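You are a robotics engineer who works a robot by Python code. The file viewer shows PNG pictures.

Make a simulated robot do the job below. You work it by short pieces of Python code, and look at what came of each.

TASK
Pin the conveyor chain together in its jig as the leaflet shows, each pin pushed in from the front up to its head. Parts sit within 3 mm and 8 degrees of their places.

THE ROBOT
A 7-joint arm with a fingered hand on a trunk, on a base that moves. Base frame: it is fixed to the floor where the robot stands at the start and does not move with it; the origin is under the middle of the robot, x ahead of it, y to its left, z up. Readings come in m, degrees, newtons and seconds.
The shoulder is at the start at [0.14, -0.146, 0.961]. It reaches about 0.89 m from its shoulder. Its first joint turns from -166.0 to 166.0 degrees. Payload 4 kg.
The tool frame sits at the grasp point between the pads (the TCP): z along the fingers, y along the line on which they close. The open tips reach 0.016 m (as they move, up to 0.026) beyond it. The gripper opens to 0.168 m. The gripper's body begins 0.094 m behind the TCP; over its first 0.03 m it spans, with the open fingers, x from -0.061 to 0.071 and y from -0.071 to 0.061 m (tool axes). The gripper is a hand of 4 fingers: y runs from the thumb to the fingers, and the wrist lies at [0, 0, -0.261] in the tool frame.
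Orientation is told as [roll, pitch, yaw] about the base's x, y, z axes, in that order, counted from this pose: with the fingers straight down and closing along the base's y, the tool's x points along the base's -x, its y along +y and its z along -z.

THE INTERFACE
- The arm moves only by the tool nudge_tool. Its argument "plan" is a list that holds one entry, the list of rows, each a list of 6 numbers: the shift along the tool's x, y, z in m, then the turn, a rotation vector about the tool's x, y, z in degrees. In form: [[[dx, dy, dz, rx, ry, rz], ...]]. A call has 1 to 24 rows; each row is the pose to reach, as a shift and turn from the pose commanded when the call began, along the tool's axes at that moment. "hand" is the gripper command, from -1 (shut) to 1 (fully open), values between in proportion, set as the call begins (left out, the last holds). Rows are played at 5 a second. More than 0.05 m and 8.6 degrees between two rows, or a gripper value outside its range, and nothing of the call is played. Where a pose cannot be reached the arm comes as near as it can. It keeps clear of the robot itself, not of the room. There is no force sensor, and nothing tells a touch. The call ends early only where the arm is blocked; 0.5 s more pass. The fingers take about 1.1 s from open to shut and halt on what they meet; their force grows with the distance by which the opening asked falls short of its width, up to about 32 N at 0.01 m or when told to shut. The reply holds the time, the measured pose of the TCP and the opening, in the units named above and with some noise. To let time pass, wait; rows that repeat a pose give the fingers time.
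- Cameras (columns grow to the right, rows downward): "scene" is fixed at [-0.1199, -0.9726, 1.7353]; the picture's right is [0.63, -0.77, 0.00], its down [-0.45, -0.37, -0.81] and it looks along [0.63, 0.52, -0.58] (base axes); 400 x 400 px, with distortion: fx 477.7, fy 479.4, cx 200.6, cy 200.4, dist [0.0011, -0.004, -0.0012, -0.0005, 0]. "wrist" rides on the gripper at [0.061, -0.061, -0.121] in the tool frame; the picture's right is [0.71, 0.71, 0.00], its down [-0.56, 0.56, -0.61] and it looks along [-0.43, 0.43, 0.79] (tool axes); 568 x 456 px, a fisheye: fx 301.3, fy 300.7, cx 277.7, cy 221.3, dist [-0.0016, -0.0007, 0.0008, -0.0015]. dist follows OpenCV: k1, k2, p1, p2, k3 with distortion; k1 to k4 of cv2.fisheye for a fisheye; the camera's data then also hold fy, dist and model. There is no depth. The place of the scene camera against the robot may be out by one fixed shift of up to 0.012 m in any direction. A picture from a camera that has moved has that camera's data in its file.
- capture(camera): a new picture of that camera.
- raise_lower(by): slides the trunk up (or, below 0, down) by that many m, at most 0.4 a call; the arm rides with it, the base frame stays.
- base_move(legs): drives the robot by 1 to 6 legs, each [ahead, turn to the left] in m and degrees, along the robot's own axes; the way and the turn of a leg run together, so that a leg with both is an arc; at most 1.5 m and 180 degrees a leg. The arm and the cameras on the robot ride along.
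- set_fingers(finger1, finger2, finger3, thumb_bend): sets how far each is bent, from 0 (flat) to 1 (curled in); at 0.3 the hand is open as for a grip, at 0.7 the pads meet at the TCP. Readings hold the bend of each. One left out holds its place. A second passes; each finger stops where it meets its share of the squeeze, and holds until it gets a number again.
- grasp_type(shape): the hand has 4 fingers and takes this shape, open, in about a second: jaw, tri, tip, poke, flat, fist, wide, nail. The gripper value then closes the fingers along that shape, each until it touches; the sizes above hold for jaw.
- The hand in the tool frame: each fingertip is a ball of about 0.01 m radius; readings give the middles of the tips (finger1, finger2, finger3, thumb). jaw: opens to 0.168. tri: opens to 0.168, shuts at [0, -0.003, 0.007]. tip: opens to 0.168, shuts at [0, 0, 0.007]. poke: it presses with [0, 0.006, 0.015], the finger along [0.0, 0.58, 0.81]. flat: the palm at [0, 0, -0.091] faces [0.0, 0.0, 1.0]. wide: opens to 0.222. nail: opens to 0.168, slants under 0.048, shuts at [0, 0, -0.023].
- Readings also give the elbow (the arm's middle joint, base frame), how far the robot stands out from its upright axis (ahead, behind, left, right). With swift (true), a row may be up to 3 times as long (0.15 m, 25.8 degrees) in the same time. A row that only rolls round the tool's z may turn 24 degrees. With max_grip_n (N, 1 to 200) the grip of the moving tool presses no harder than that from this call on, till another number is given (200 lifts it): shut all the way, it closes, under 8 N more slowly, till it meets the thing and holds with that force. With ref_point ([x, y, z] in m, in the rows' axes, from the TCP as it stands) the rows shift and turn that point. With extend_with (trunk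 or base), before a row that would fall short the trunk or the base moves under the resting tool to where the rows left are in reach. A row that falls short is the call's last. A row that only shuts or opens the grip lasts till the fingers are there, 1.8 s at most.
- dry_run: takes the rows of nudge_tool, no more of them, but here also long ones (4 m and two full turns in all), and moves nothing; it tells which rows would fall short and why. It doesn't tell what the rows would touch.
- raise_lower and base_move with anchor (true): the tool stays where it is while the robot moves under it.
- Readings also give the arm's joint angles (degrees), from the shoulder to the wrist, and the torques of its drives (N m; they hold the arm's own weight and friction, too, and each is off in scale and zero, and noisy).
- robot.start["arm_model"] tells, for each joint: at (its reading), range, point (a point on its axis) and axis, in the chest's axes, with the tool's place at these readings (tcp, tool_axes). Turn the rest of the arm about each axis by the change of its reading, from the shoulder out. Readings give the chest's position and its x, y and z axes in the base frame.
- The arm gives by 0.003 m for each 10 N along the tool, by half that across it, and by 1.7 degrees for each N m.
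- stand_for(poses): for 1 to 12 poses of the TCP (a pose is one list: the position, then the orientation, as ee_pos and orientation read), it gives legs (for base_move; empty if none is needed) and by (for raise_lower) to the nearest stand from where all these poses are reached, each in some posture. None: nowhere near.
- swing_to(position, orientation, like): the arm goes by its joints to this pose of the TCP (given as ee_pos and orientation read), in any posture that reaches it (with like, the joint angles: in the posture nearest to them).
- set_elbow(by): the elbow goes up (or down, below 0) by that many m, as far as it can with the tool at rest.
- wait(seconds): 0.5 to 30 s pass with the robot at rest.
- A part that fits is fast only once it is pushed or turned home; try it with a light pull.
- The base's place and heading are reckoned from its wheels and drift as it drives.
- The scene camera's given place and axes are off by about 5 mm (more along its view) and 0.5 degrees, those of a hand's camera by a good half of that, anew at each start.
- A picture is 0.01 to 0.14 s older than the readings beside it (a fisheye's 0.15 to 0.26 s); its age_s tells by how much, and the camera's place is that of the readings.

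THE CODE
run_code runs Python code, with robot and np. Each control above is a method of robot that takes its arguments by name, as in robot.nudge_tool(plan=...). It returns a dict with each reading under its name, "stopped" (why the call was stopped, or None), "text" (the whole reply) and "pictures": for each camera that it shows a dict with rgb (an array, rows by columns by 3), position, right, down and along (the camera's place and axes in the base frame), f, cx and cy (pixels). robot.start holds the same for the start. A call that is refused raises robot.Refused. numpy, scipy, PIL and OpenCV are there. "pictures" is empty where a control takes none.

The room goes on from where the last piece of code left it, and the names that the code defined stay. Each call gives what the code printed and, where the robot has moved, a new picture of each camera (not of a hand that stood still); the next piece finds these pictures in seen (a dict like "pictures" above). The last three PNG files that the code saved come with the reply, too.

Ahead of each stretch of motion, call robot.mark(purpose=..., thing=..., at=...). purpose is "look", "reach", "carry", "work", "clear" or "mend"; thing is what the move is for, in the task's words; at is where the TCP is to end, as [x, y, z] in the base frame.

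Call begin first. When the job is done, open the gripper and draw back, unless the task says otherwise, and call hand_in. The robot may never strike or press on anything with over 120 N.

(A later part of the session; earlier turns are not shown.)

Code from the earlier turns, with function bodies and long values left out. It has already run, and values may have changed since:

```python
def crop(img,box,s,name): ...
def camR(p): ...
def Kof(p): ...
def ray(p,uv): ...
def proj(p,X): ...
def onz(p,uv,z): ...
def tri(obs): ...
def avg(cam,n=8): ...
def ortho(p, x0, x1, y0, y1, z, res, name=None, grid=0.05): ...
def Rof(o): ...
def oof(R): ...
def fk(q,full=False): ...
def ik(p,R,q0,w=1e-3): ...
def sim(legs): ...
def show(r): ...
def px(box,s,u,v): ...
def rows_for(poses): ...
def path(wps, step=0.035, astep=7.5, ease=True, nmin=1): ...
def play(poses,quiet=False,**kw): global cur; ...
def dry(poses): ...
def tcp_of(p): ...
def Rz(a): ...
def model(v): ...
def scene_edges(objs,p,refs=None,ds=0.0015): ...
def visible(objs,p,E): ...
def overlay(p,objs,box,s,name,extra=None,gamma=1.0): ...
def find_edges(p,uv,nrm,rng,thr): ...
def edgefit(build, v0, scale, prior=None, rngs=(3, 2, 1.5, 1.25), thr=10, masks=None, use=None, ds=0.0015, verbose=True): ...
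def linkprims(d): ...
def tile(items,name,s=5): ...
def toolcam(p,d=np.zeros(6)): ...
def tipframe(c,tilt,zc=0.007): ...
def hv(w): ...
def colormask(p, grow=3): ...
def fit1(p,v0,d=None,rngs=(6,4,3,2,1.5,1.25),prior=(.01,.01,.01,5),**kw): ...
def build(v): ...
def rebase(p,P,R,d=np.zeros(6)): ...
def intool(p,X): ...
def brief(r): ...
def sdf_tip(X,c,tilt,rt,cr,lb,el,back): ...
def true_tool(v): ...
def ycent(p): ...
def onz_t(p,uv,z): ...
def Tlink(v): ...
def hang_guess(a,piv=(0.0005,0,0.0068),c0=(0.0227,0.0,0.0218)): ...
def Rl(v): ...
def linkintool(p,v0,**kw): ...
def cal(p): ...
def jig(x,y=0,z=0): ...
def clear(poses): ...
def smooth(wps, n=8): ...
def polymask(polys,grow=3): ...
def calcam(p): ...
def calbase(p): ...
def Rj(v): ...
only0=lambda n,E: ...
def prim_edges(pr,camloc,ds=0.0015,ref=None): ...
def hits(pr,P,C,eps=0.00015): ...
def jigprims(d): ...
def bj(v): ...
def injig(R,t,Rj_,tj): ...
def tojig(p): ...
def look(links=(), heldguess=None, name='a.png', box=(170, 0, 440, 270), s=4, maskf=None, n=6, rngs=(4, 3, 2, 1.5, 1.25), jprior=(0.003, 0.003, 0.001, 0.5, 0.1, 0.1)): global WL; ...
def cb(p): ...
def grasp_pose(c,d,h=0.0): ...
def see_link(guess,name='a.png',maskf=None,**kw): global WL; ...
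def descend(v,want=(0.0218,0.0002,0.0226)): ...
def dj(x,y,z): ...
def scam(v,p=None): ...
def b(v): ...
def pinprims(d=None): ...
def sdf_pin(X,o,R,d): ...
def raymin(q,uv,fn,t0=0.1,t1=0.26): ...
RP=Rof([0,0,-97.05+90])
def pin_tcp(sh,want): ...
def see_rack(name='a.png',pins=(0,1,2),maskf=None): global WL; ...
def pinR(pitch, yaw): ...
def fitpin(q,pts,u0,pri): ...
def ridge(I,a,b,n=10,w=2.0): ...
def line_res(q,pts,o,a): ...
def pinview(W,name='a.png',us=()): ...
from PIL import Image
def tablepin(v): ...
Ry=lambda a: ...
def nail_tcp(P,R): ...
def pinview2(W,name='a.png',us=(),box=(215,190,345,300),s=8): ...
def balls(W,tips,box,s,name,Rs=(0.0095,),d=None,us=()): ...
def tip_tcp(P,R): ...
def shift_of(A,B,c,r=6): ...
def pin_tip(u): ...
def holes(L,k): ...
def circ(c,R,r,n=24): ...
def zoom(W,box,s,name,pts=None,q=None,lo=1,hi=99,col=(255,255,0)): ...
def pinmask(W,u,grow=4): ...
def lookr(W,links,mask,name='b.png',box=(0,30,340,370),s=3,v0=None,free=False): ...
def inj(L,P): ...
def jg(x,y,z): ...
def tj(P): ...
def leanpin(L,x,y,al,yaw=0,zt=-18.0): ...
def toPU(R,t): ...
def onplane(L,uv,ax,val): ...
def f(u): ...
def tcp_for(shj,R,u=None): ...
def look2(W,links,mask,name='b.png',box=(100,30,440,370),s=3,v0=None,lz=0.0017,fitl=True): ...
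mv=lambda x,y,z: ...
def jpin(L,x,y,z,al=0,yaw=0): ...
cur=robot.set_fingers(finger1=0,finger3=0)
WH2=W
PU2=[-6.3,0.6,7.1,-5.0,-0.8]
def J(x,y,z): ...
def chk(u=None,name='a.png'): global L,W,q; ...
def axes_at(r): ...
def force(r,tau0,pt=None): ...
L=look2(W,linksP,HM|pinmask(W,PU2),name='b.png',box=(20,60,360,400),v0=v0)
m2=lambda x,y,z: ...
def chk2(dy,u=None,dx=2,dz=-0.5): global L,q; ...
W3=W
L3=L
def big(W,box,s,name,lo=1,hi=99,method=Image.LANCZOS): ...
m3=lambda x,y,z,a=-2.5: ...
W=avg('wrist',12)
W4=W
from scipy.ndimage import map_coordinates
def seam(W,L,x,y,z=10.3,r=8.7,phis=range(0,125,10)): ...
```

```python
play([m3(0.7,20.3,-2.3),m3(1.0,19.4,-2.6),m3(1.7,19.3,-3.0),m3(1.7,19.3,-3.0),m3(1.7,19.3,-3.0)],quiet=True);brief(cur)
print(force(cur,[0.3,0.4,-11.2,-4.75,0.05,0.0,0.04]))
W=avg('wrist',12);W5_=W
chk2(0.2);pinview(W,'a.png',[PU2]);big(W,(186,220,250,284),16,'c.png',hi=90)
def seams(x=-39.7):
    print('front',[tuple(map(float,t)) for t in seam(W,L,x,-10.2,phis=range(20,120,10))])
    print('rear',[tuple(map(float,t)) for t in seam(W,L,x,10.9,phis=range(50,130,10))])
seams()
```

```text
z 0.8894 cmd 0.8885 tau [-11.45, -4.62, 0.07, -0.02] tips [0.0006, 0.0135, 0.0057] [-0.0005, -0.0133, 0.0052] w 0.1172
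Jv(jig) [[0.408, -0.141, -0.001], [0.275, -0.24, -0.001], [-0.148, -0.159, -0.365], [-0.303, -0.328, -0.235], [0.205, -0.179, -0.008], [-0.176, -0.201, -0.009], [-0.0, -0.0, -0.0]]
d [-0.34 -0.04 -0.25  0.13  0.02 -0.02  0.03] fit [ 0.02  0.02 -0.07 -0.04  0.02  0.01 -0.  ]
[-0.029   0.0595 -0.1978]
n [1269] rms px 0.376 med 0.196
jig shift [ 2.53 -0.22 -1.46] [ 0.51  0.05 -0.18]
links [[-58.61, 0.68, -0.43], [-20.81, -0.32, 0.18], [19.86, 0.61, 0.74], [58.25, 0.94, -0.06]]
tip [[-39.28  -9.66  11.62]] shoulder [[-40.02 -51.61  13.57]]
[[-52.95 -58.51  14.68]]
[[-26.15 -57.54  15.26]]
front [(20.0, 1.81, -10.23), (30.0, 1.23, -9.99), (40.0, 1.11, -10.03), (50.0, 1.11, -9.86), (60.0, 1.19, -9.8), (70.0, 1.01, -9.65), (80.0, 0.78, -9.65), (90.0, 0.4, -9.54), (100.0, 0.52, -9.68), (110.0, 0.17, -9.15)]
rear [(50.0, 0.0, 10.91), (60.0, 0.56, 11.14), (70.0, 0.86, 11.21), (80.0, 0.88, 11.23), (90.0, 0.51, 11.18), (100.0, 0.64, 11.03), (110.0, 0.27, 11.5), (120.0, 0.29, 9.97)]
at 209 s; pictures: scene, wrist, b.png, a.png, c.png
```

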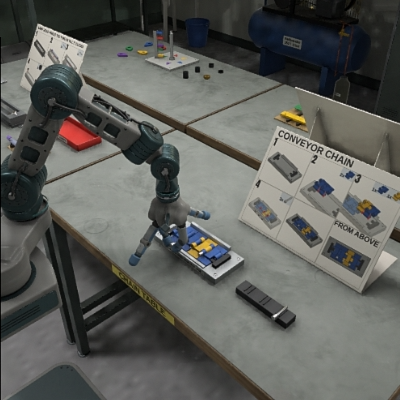

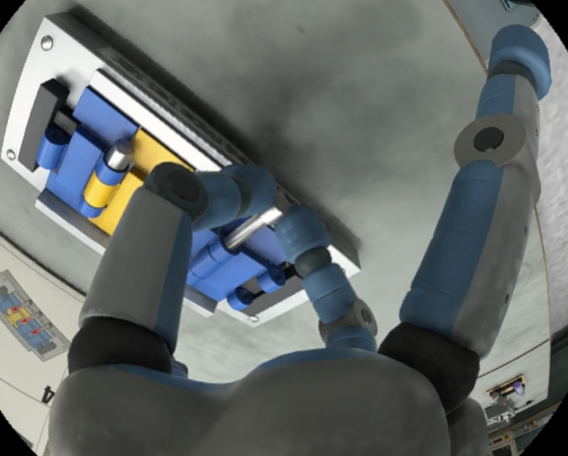

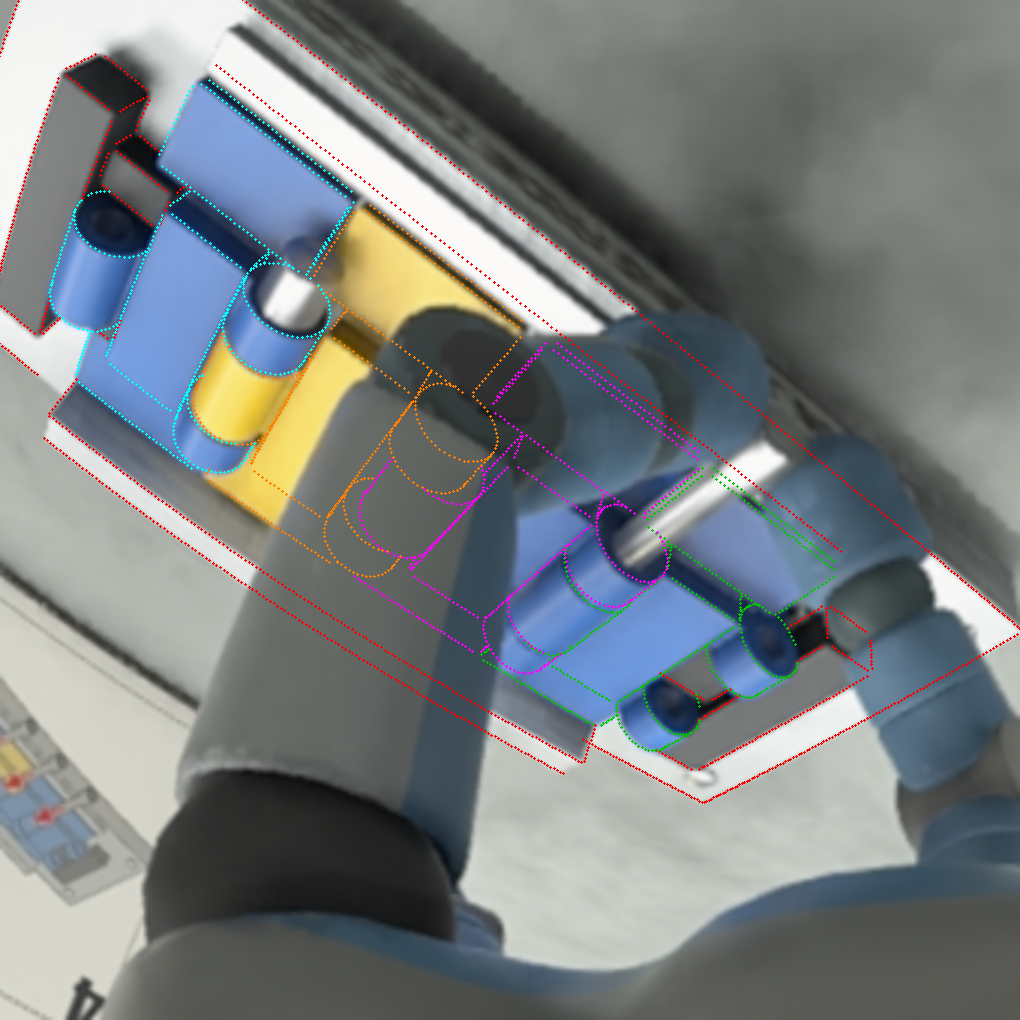

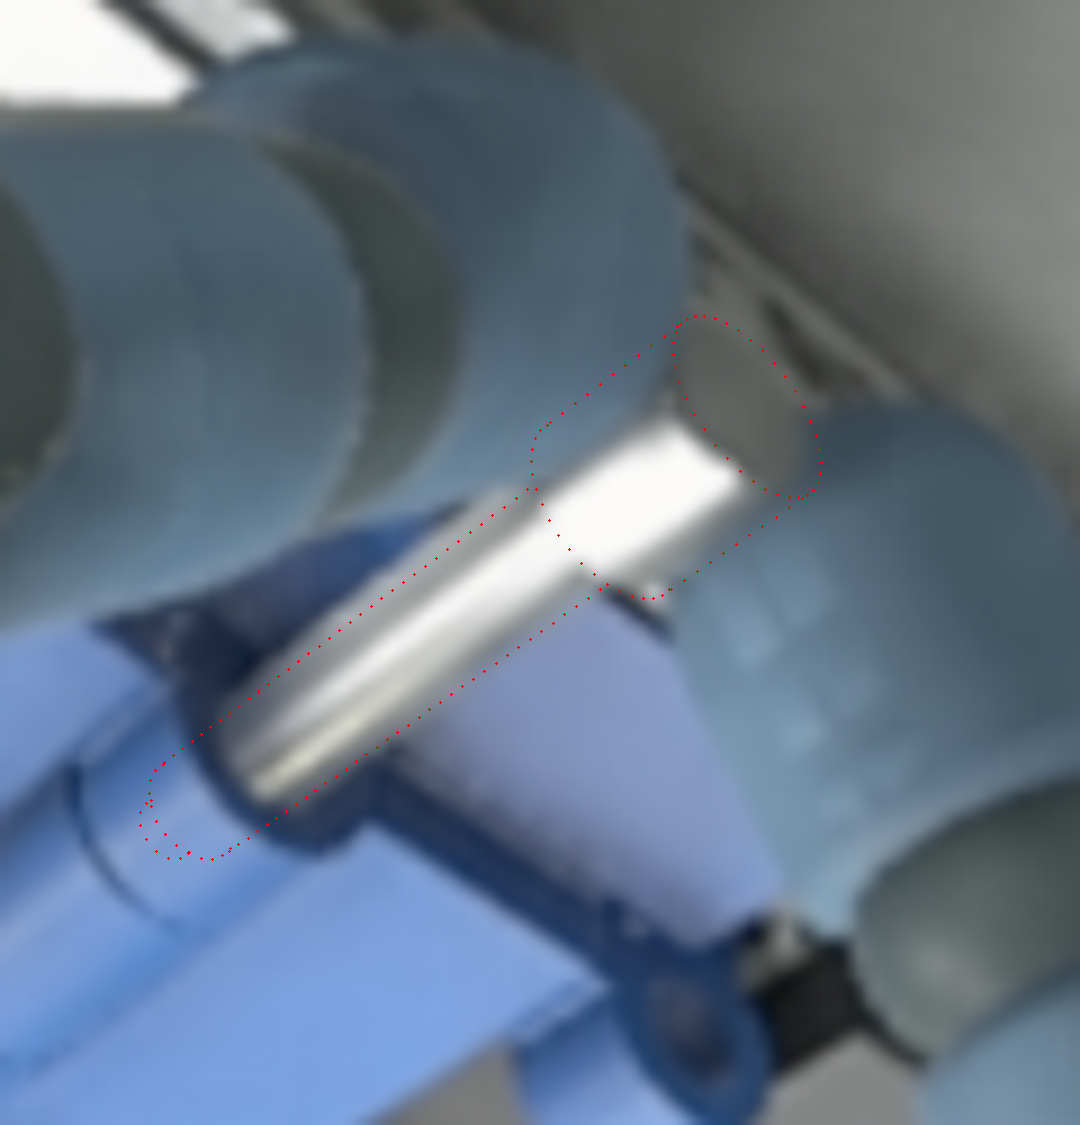

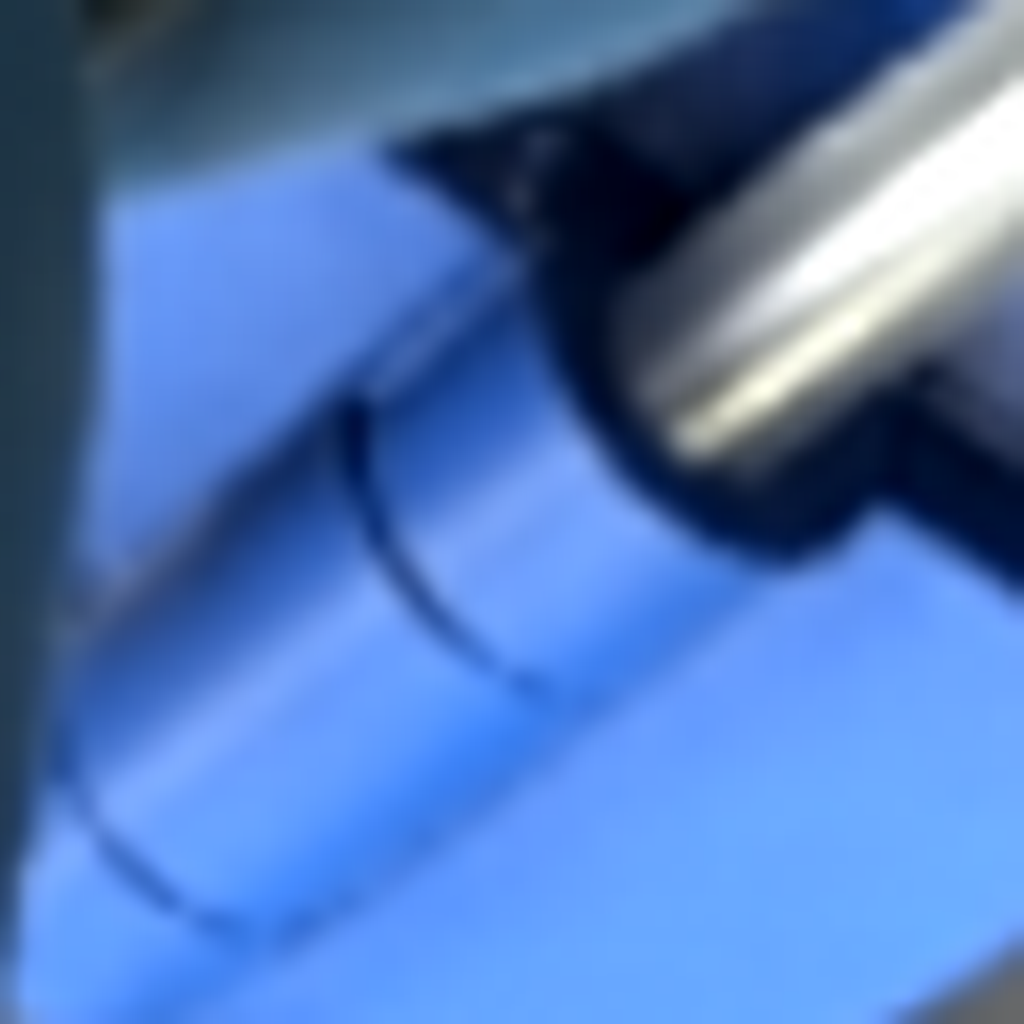

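```python
play([m3(1.7,19.2,-1.9),m3(1.7,19.2,-0.9),m3(1.7,19.2,-0.9),m3(1.7,19.2,-0.9)],quiet=True);brief(cur)
W=avg('wrist',12);W6_=W
chk2(0.0);pinview(W,'a.png',[PU2]);big(W,(186,220,250,284),16,'c.png',hi=90);seams()
```

```text
z 0.8915 cmd 0.8906 tau [-11.47, -4.87, 0.05, 0.02] tips [0.0006, 0.0135, 0.0057] [-0.0005, -0.0133, 0.0052] w 0.1172
n [1259] rms px 0.367 med 0.199
jig shift [ 2.57 -0.21 -0.33] [ 0.52  0.07 -0.18]
links [[-58.58, 0.71, -0.24], [-20.82, -0.22, 0.5], [19.83, 0.63, 0.68], [58.24, 0.95, -0.1]]
tip [[-39.32  -9.75  12.58]] shoulder [[-40.08 -51.69  14.53]]
[[-53.01 -58.59  15.63]]
[[-26.21 -57.62  16.22]]
front [(20.0, 1.7, -10.24), (30.0, 1.1, -9.94), (40.0, 1.2, -10.02), (50.0, 1.16, -10.04), (60.0, 0.97, -9.83), (70.0, 0.96, -9.66), (80.0, 0.89, -9.71), (90.0, 0.72, -9.67), (100.0, 0.5, -9.65), (110.0, 0.45, -9.56)]
rear [(50.0, 0.47, 11.1), (60.0, 0.96, 11.12), (70.0, 0.83, 11.16), (80.0, 0.86, 11.31), (90.0, 0.55, 11.18), (100.0, 0.55, 11.01), (110.0, 0.6, 11.16), (120.0, 0.85, 11.12)]
at 210 s; pictures: scene, wrist, b.png, a.png, c.png
```

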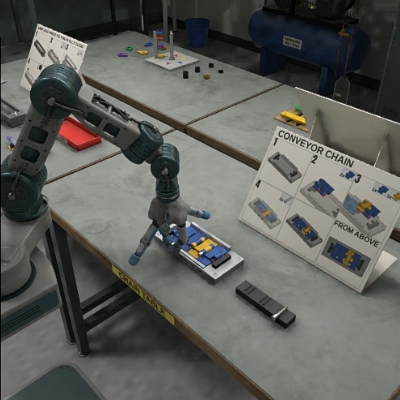

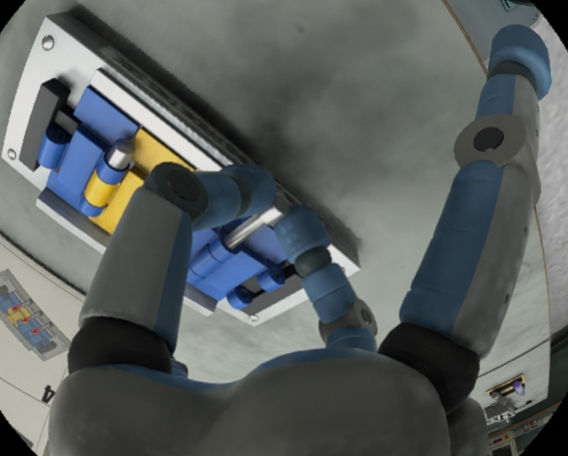

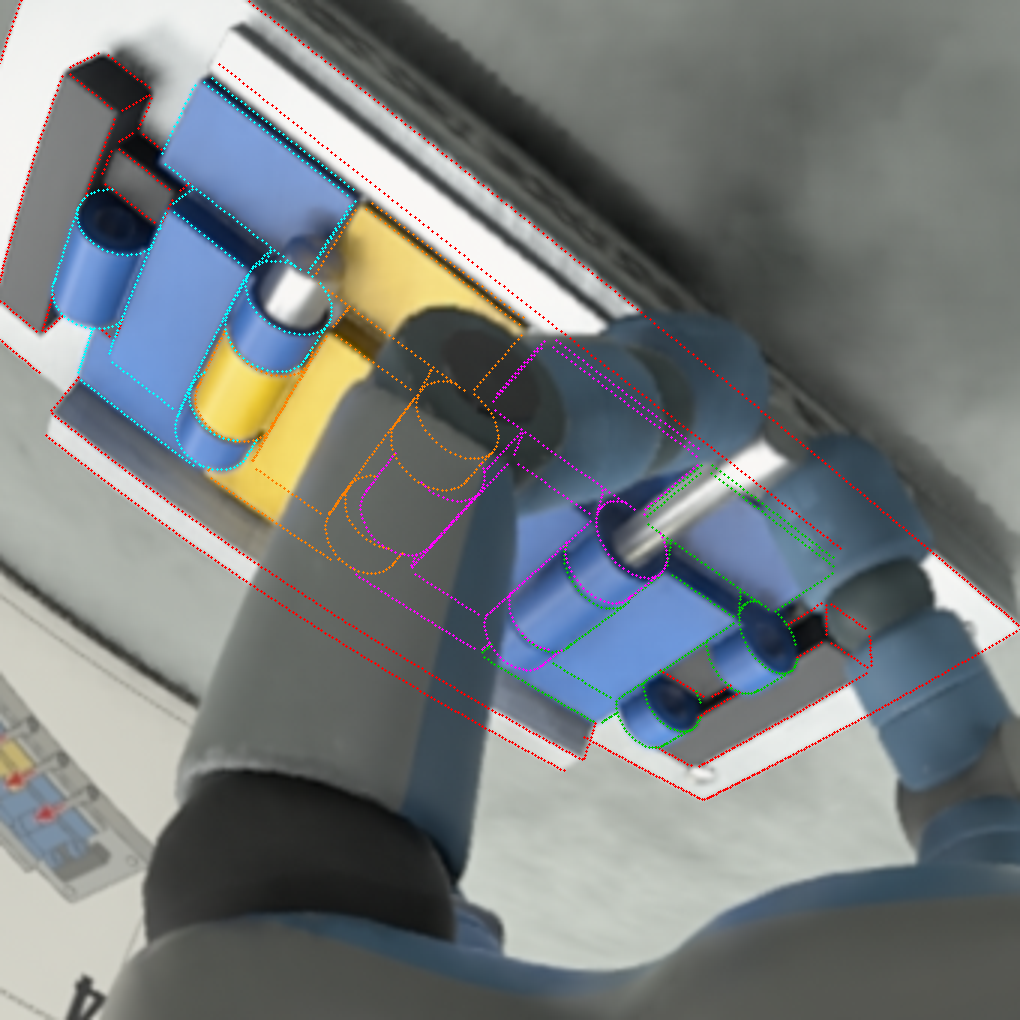

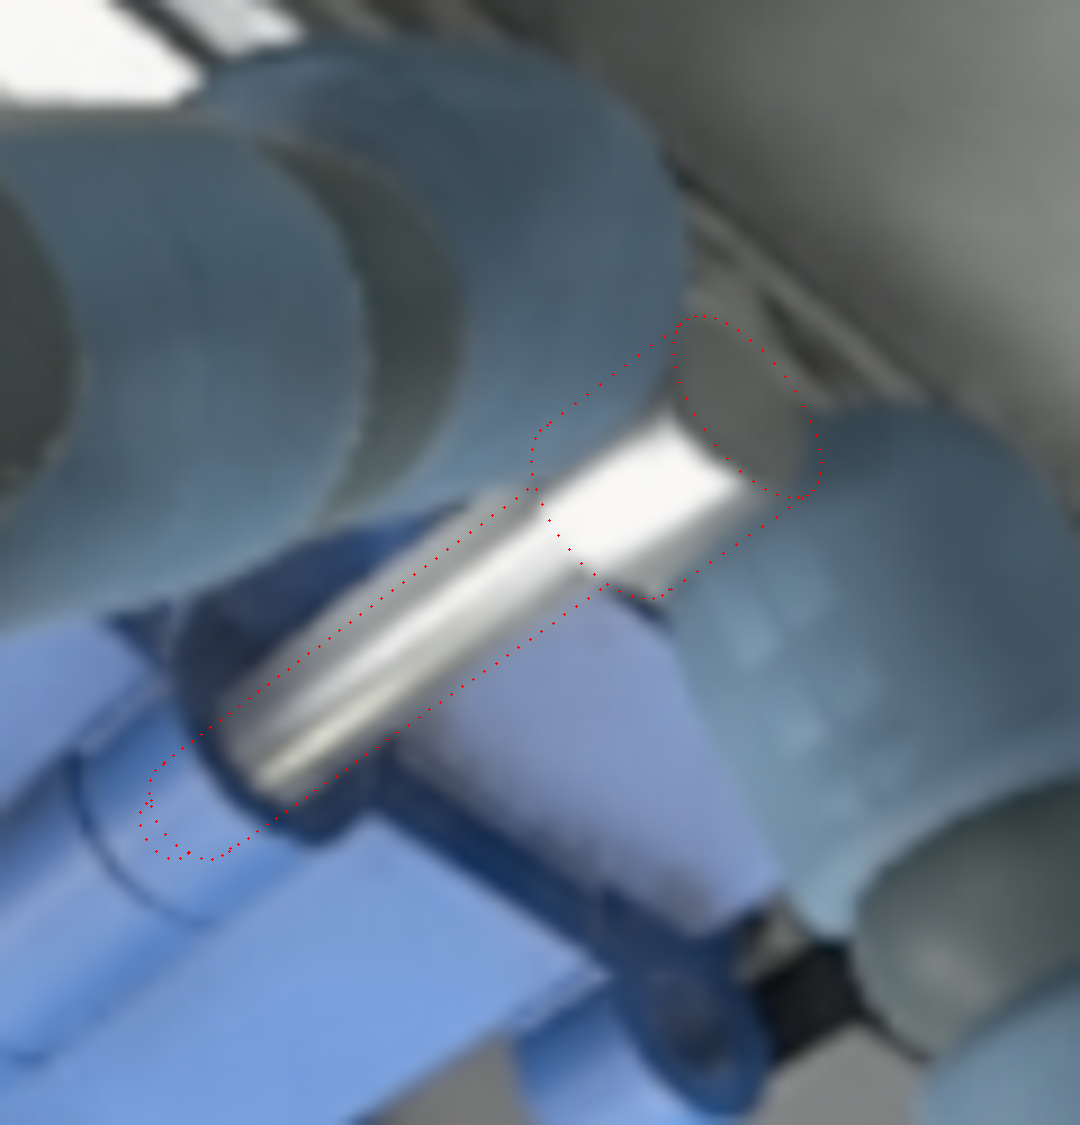

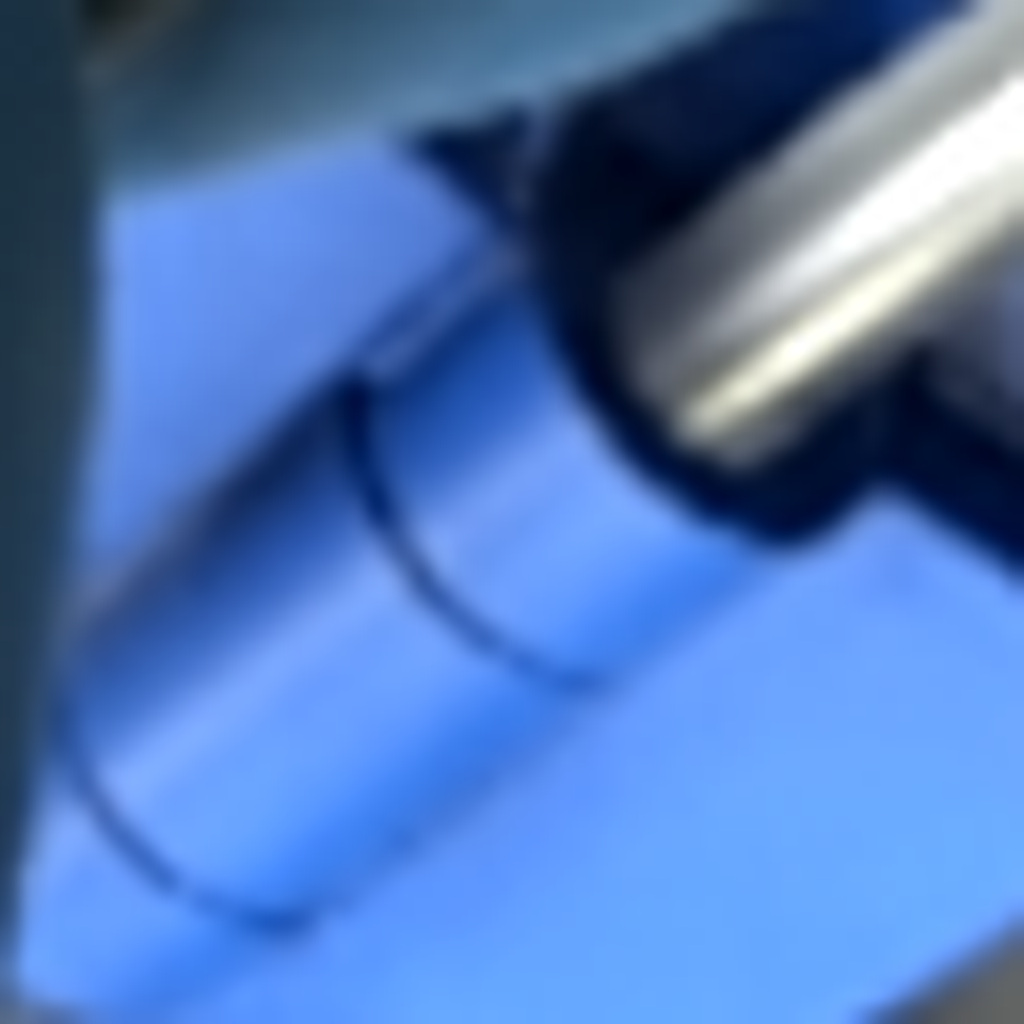

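```python
play([m3(1.7,18.8,-2.0,-4),m3(1.7,18.5,-3.1,-5.5),m3(1.7,18.6,-3.1,-5.8),m3(1.7,19.6,-3.1,-6),m3(1.7,20.6,-3.1,-6),m3(1.7,21.6,-3.1,-6),m3(1.7,21.6,-3.1,-6),m3(1.7,21.6,-3.1,-6)],quiet=True);brief(cur)
print(force(cur,[0.3,0.4,-11.4,-4.75,0.05,0.0,0.04]))
W=avg('wrist',12);W7_=W
chk2(0.8,dz=-1);pinview(W,'a.png',[PU2]);big(W,(186,215,250,279),16,'c.png',hi=90);seams()
```

```text
z 0.889 cmd 0.8884 tau [-11.59, -6.49, -1.17, -1.15] tips [0.0006, 0.0135, 0.0057] [-0.0005, -0.0133, 0.0052] w 0.1172
Jv(jig) [[0.409, -0.141, -0.001], [0.276, -0.24, -0.001], [-0.155, -0.153, -0.366], [-0.319, -0.318, -0.241], [0.212, -0.187, -0.02], [-0.178, -0.199, -0.02], [-0.001, -0.0, -0.0]]
d [-1.49 -1.68 -0.19 -1.74 -1.22 -1.15  0.02] fit [-1.02 -1.61 -0.38 -1.55 -1.23 -1.17 -0.  ]
[ 0.3365 -6.3179  1.4602]
n [1263] rms px 0.386 med 0.233
jig shift [ 2.34  2.62 -0.3 ] [ 0.63 -0.12 -0.3 ]
links [[-58.74, 0.85, -0.27], [-20.59, 0.22, 1.34], [19.81, 0.75, 0.71], [58.24, 1.0, -0.15]]
tip [[-39.09  -9.64  13.46]] shoulder [[-39.93 -51.63  12.95]]
[[-52.87 -58.55  13.68]]
[[-26.06 -57.67  14.25]]
front [(20.0, 0.44, -9.66), (30.0, 0.58, -9.66), (40.0, 0.83, -9.74), (50.0, 0.63, -9.56), (60.0, 0.53, -9.49), (70.0, 0.83, -9.62), (80.0, 0.59, -9.63), (90.0, 0.7, -9.62), (100.0, 0.78, -9.77), (110.0, 1.02, -9.9)]
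rear [(50.0, 0.84, 11.21), (60.0, 0.76, 11.33), (70.0, 0.78, 11.38), (80.0, 0.71, 11.43), (90.0, 0.56, 11.32), (100.0, 0.42, 11.38), (110.0, 0.65, 11.2), (120.0, 0.31, 11.61)]
at 211 s; pictures: scene, wrist, b.png, a.png, c.png
```

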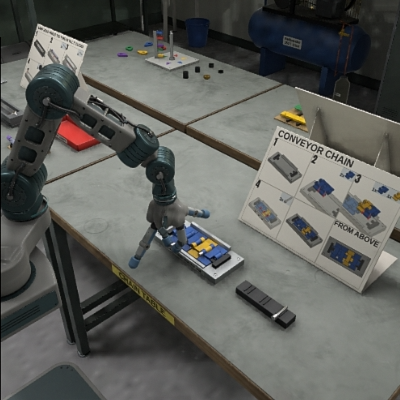

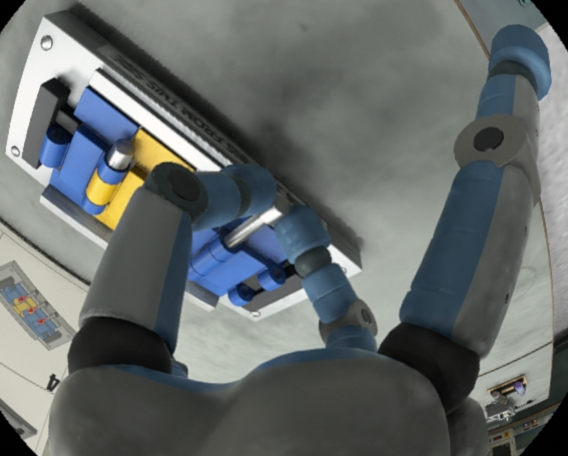

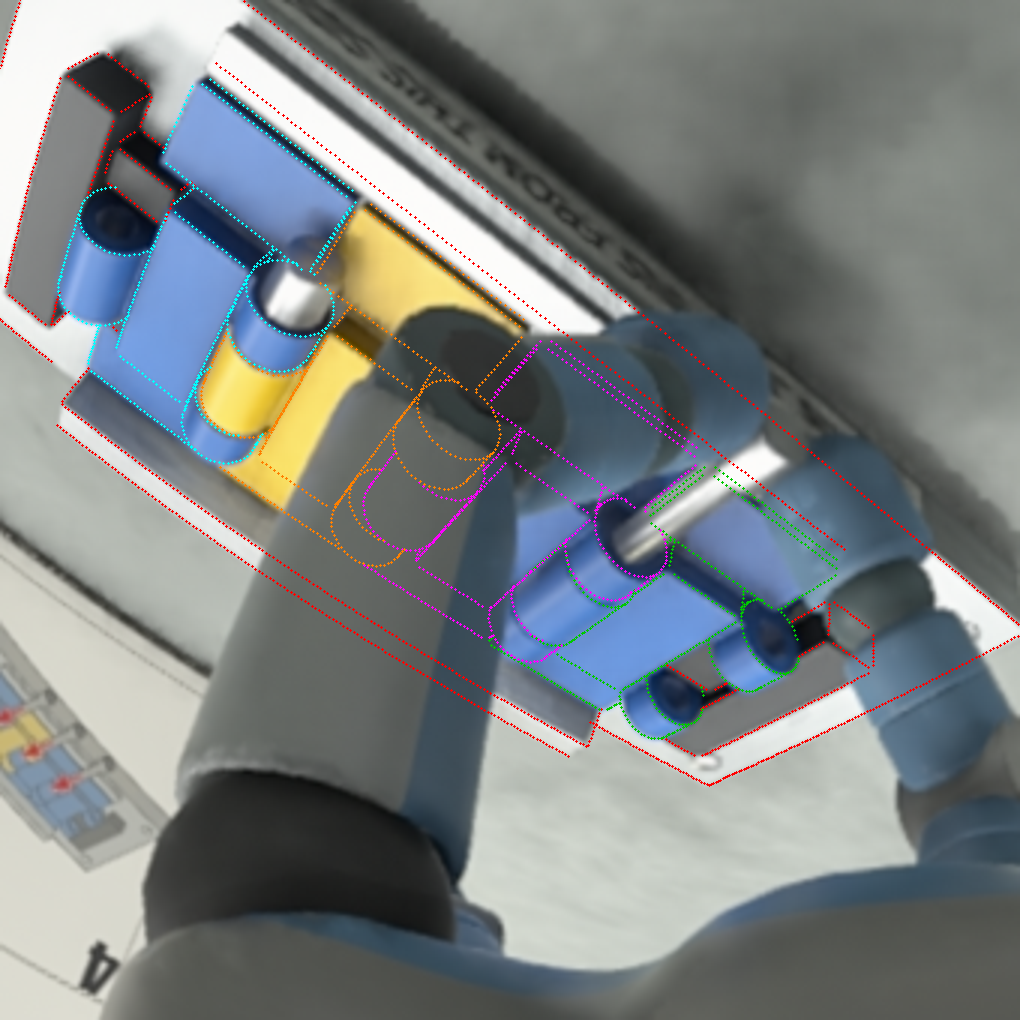

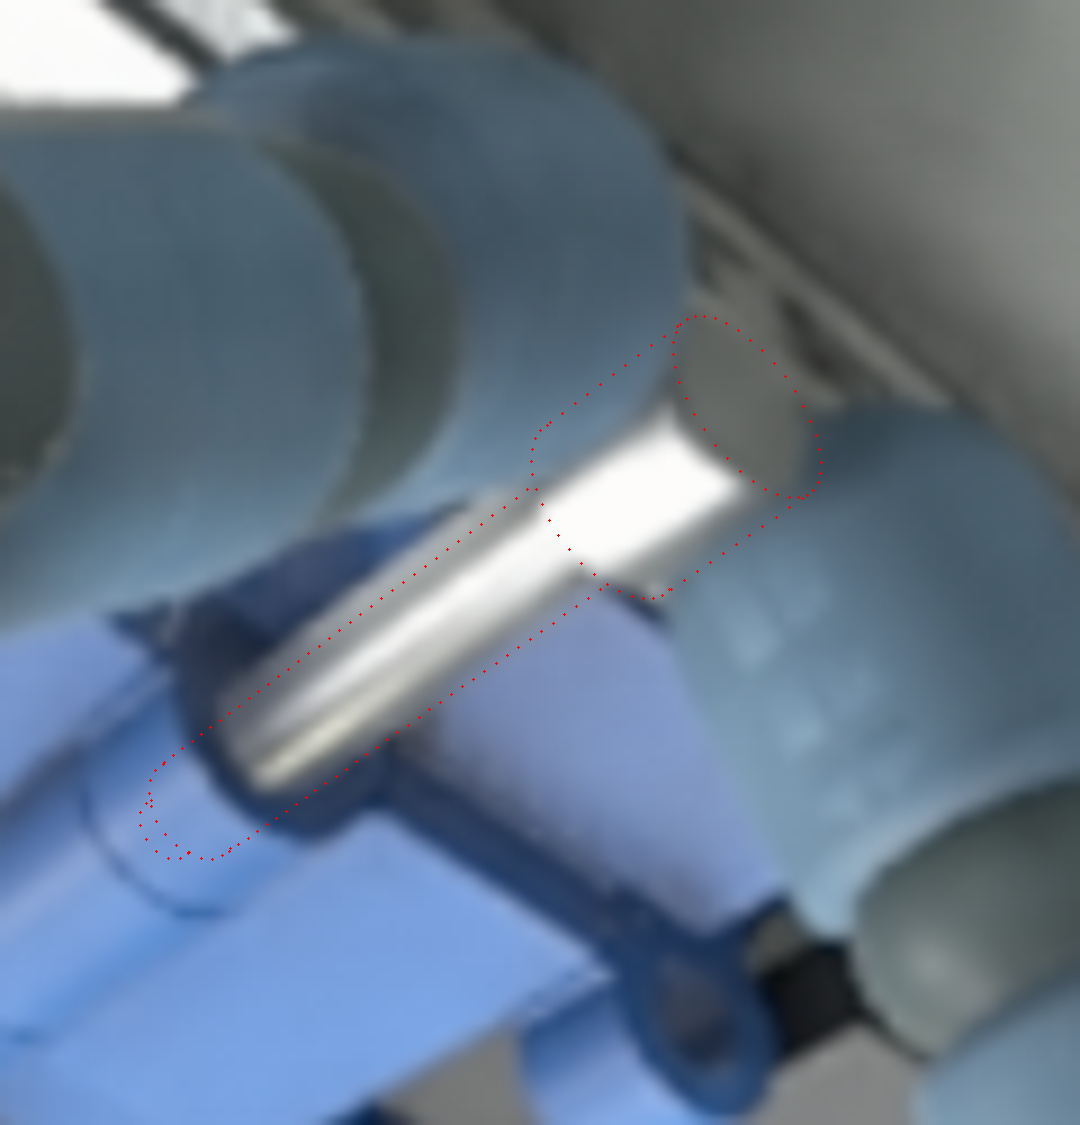

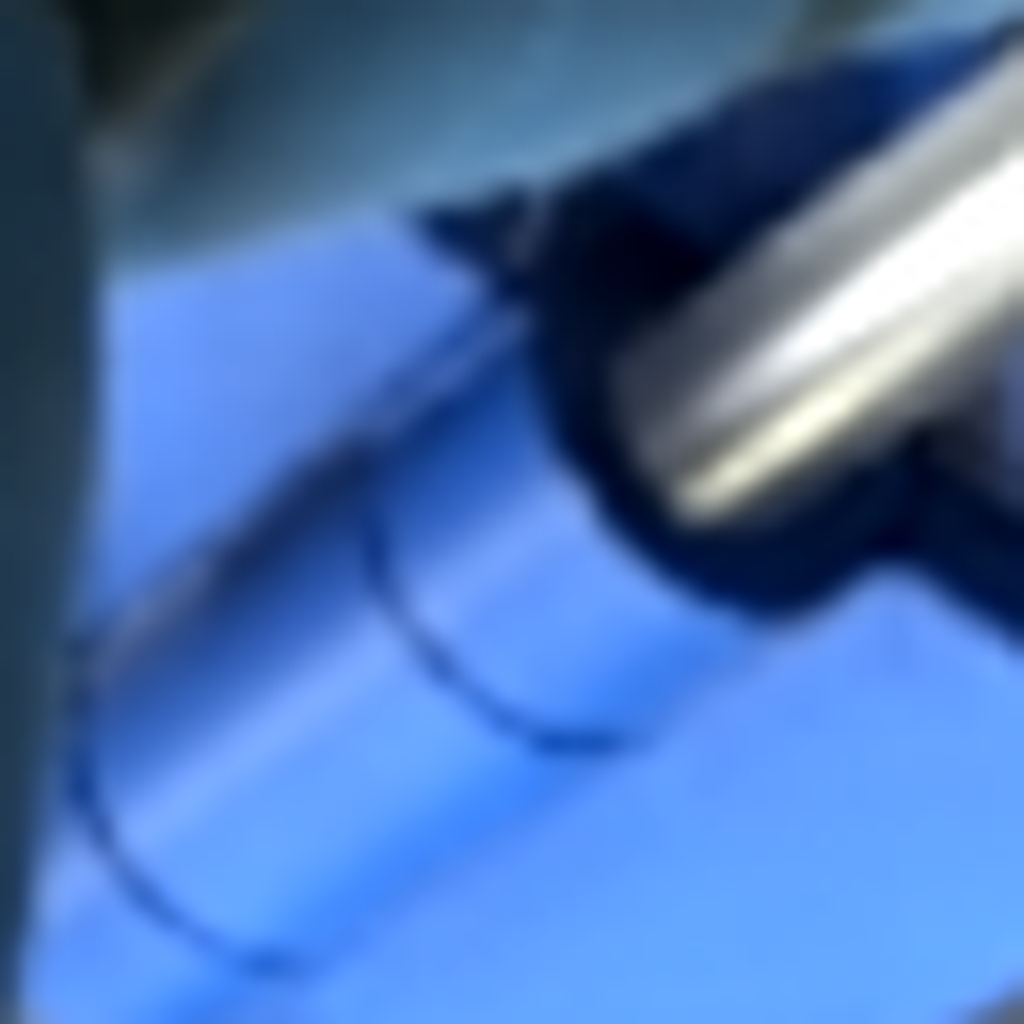

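```python
play([m3(1.5,19.3,-2.6,-6),m3(1.25,18.4,-2.05,-6.3),m3(1.25,18.8,-2.05,-6.5),m3(1.25,19.8,-2.05,-6.7),m3(1.25,20.7,-2.05,-6.8),m3(1.25,21.6,-2.05,-6.8),m3(1.25,21.6,-2.05,-6.8),m3(1.25,21.6,-2.05,-6.8)],quiet=True);brief(cur)
print(force(cur,[0.3,0.4,-11.4,-4.75,0.05,0.0,0.04]))
W=avg('wrist',12);W8_=W
chk2(1.0,dz=-0.6);pinview(W,'a.png',[PU2]);big(W,(186,215,250,279),16,'c.png',hi=90);seams()
```

```text
z 0.8898 cmd 0.8895 tau [-11.65, -7.08, -1.29, -1.53] tips [0.0006, 0.0135, 0.0057] [-0.0005, -0.0133, 0.0052] w 0.1172
Jv(jig) [[0.409, -0.141, -0.001], [0.276, -0.24, -0.001], [-0.156, -0.151, -0.366], [-0.322, -0.316, -0.243], [0.213, -0.189, -0.022], [-0.178, -0.198, -0.024], [-0.001, -0.0, -0.0]]
d [-1.44 -1.86 -0.25 -2.33 -1.34 -1.53  0.06] fit [-0.94 -1.76 -0.5  -2.08 -1.35 -1.56 -0.  ]
[-0.3734 -7.7531  1.9949]
n [1255] rms px 0.375 med 0.222
jig shift [ 2.32  2.63 -0.61] [ 0.29 -0.18 -0.15]
links [[-58.8, 0.9, -0.26], [-20.63, 0.6, 0.92], [19.89, 0.78, 0.5], [58.23, 1.0, -0.2]]
tip [[-39.44  -9.83  15.53]] shoulder [[-40.03 -51.81  14.35]]
[[-52.93 -58.82  14.98]]
[[-26.13 -57.79  15.52]]
front [(20.0, 0.33, -9.71), (30.0, -0.02, -8.46), (40.0, 0.01, -10.39), (50.0, 0.02, -10.12), (60.0, -0.01, -8.5), (70.0, 0.06, -11.08), (80.0, 0.05, -10.02), (90.0, 0.03, -11.3), (100.0, 0.02, -10.29), (110.0, 0.02, -10.51)]
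rear [(50.0, 1.13, 11.85), (60.0, 1.47, 11.79), (70.0, 1.27, 11.85), (80.0, 1.27, 11.8), (90.0, 1.24, 11.83), (100.0, 1.25, 11.6), (110.0, 1.19, 11.75), (120.0, 0.69, 11.86)]
at 213 s; pictures: scene, wrist, b.png, a.png, c.png
```

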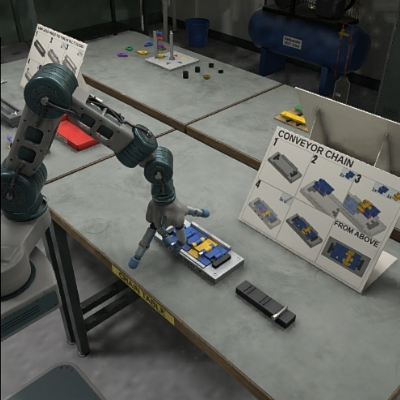

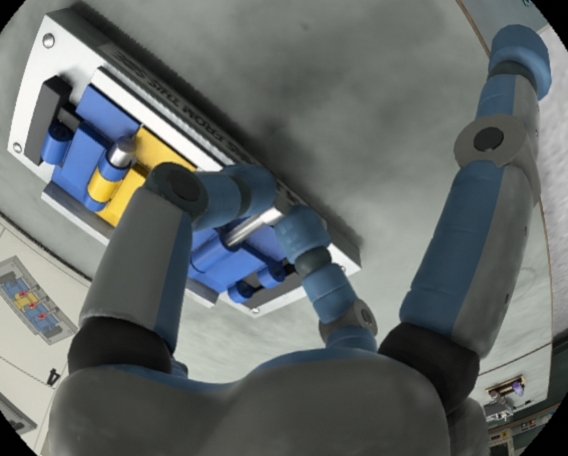

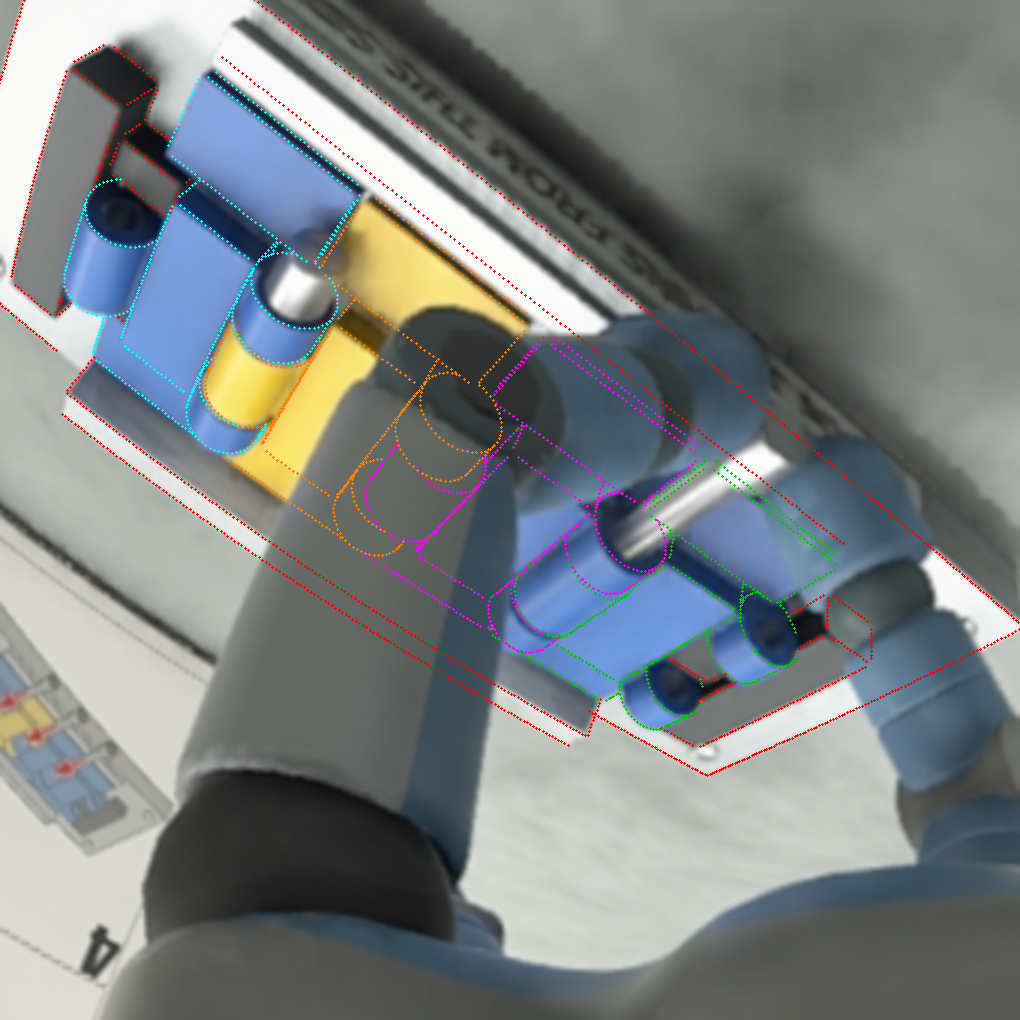

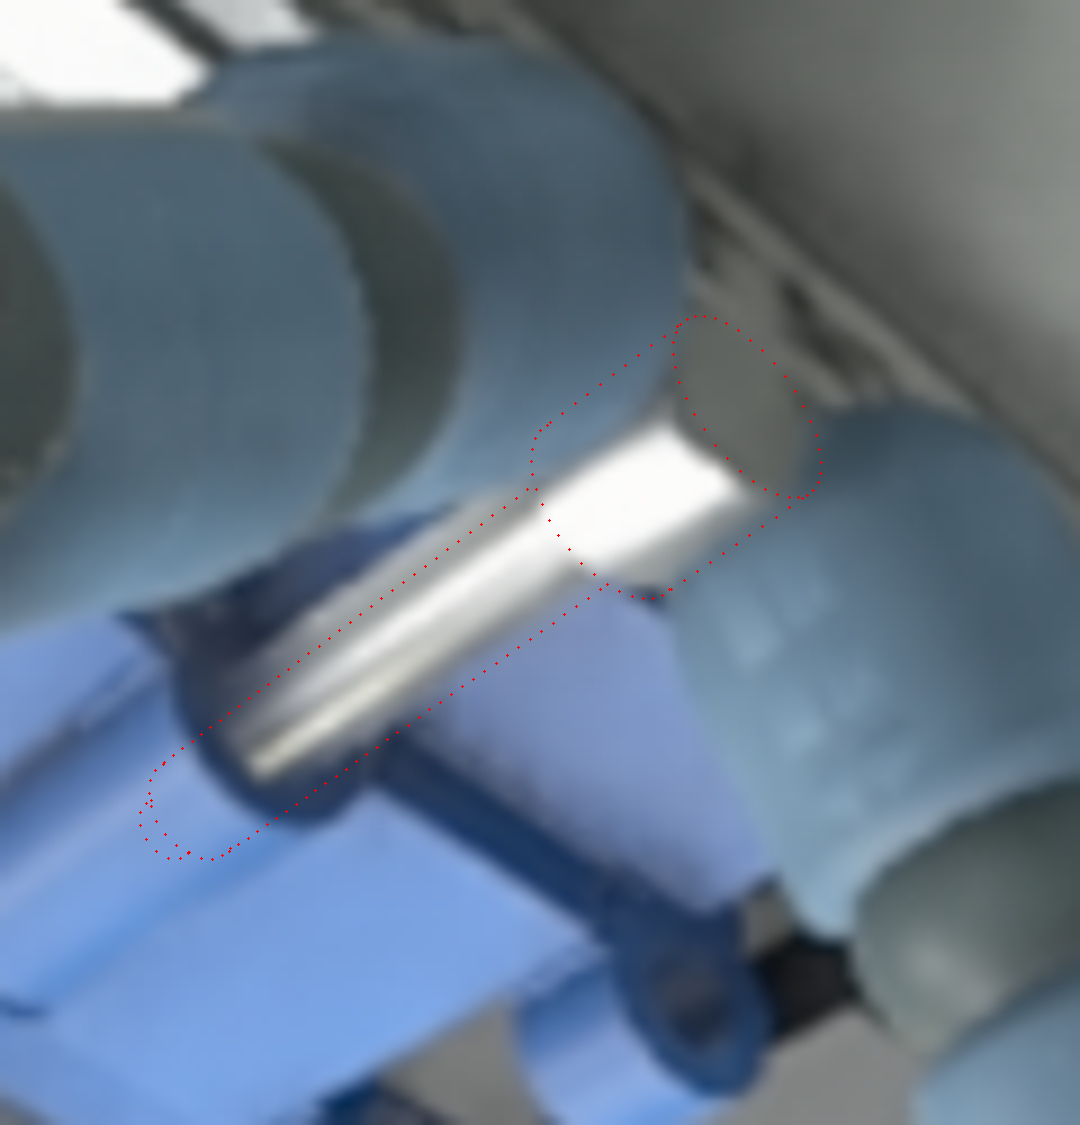

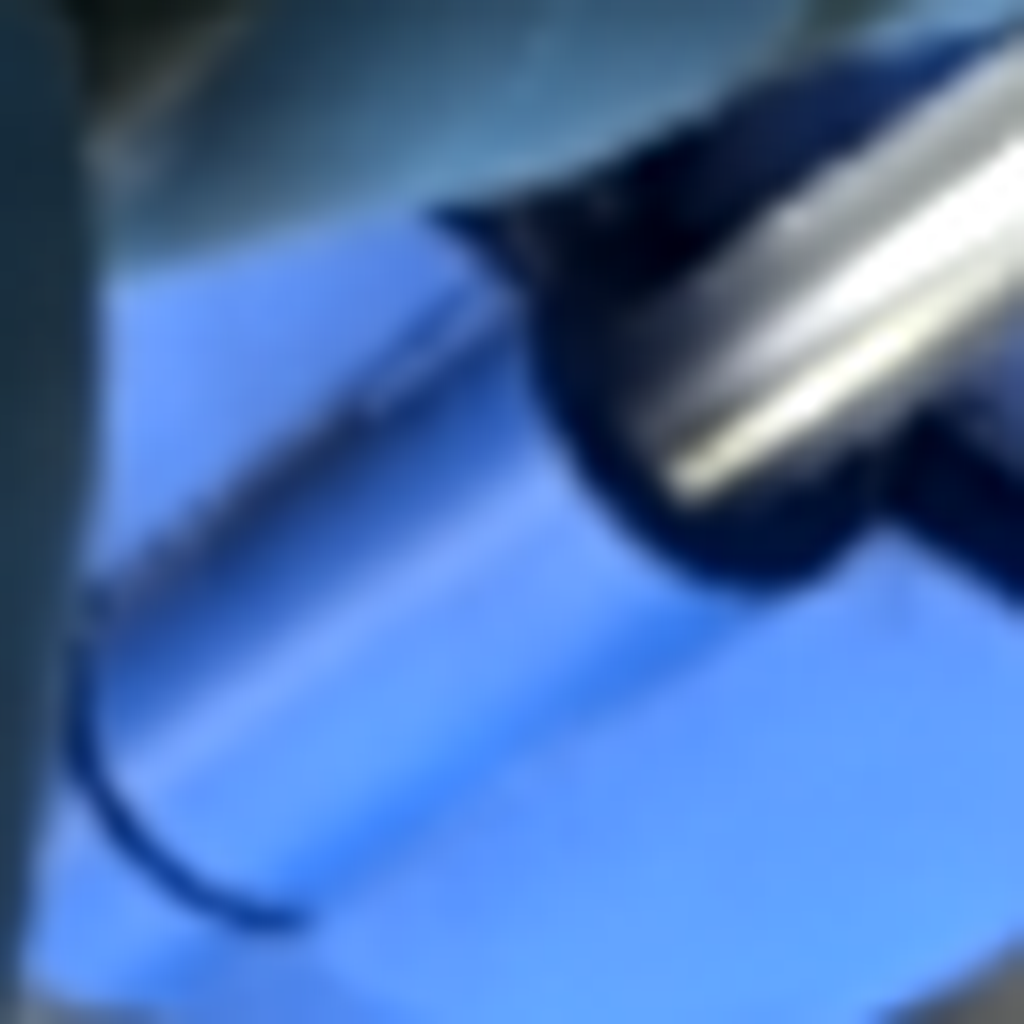

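```python
play([m3(1.25,18.8,-2.0,-6.8),m3(1.25,17.2,-1.0,-6.8),m3(1.25,17.2,-0.15,-6.8),m3(1.25,18.3,-0.1,-6.8),m3(1.25,19.5,-0.1,-6.8),m3(1.25,20.6,-0.1,-6.8),m3(1.25,20.6,-0.1,-6.8),m3(1.25,20.6,-0.1,-6.8)],quiet=True);brief(cur)
print(force(cur,[0.3,0.4,-10.8,-4.5,0.0,-0.1,0.04]))
W=avg('wrist',12);W9_=W
chk2(0.6,dz=-0.6);pinview(W,'a.png',[PU2]);big(W,(186,210,250,274),16,'c.png',hi=90);seams()
```

```text
z 0.8921 cmd 0.8914 tau [-11.13, -4.76, -0.23, -0.25] tips [0.0006, 0.0135, 0.0057] [-0.0005, -0.0133, 0.0052] w 0.1172
Jv(jig) [[0.409, -0.14, -0.001], [0.277, -0.24, -0.001], [-0.154, -0.149, -0.366], [-0.322, -0.314, -0.245], [0.213, -0.189, -0.022], [-0.178, -0.198, -0.025], [-0.001, -0.0, -0.0]]
d [-0.47 -0.07 -0.33 -0.26 -0.23 -0.15  0.03] fit [-0.23 -0.28 -0.27 -0.31 -0.23 -0.14  0.  ]
[ 0.2559 -0.8725 -0.5002]
n [1263] rms px 0.377 med 0.211
jig shift [ 2.31  0.53 -0.75] [ 0.42  0.19 -0.08]
links [[-58.68, 1.31, 0.01], [-21.31, 1.53, 0.86], [19.88, 0.73, 0.66], [58.28, 0.97, -0.2]]
tip [[-39.55  -8.66  17.36]] shoulder [[-40.22 -50.63  16.07]]
[[-53.14 -57.62  16.61]]
[[-26.34 -56.65  17.33]]
front [(20.0, -0.72, -8.19), (30.0, 0.5, -10.12), (40.0, 0.26, -10.11), (50.0, 0.36, -9.36), (60.0, 0.19, -9.58), (70.0, -0.02, -9.87), (80.0, 0.01, -10.23), (90.0, -0.0, -10.4), (100.0, -0.02, -12.16), (110.0, 0.01, -10.81)]
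rear [(50.0, 0.54, 12.59), (60.0, 0.24, 12.76), (70.0, 0.2, 12.69), (80.0, 0.07, 12.66), (90.0, 0.39, 12.55), (100.0, 0.42, 12.54), (110.0, 0.14, 12.67), (120.0, 0.76, 12.2)]
at 215 s; pictures: scene, wrist, b.png, a.png, c.png
```

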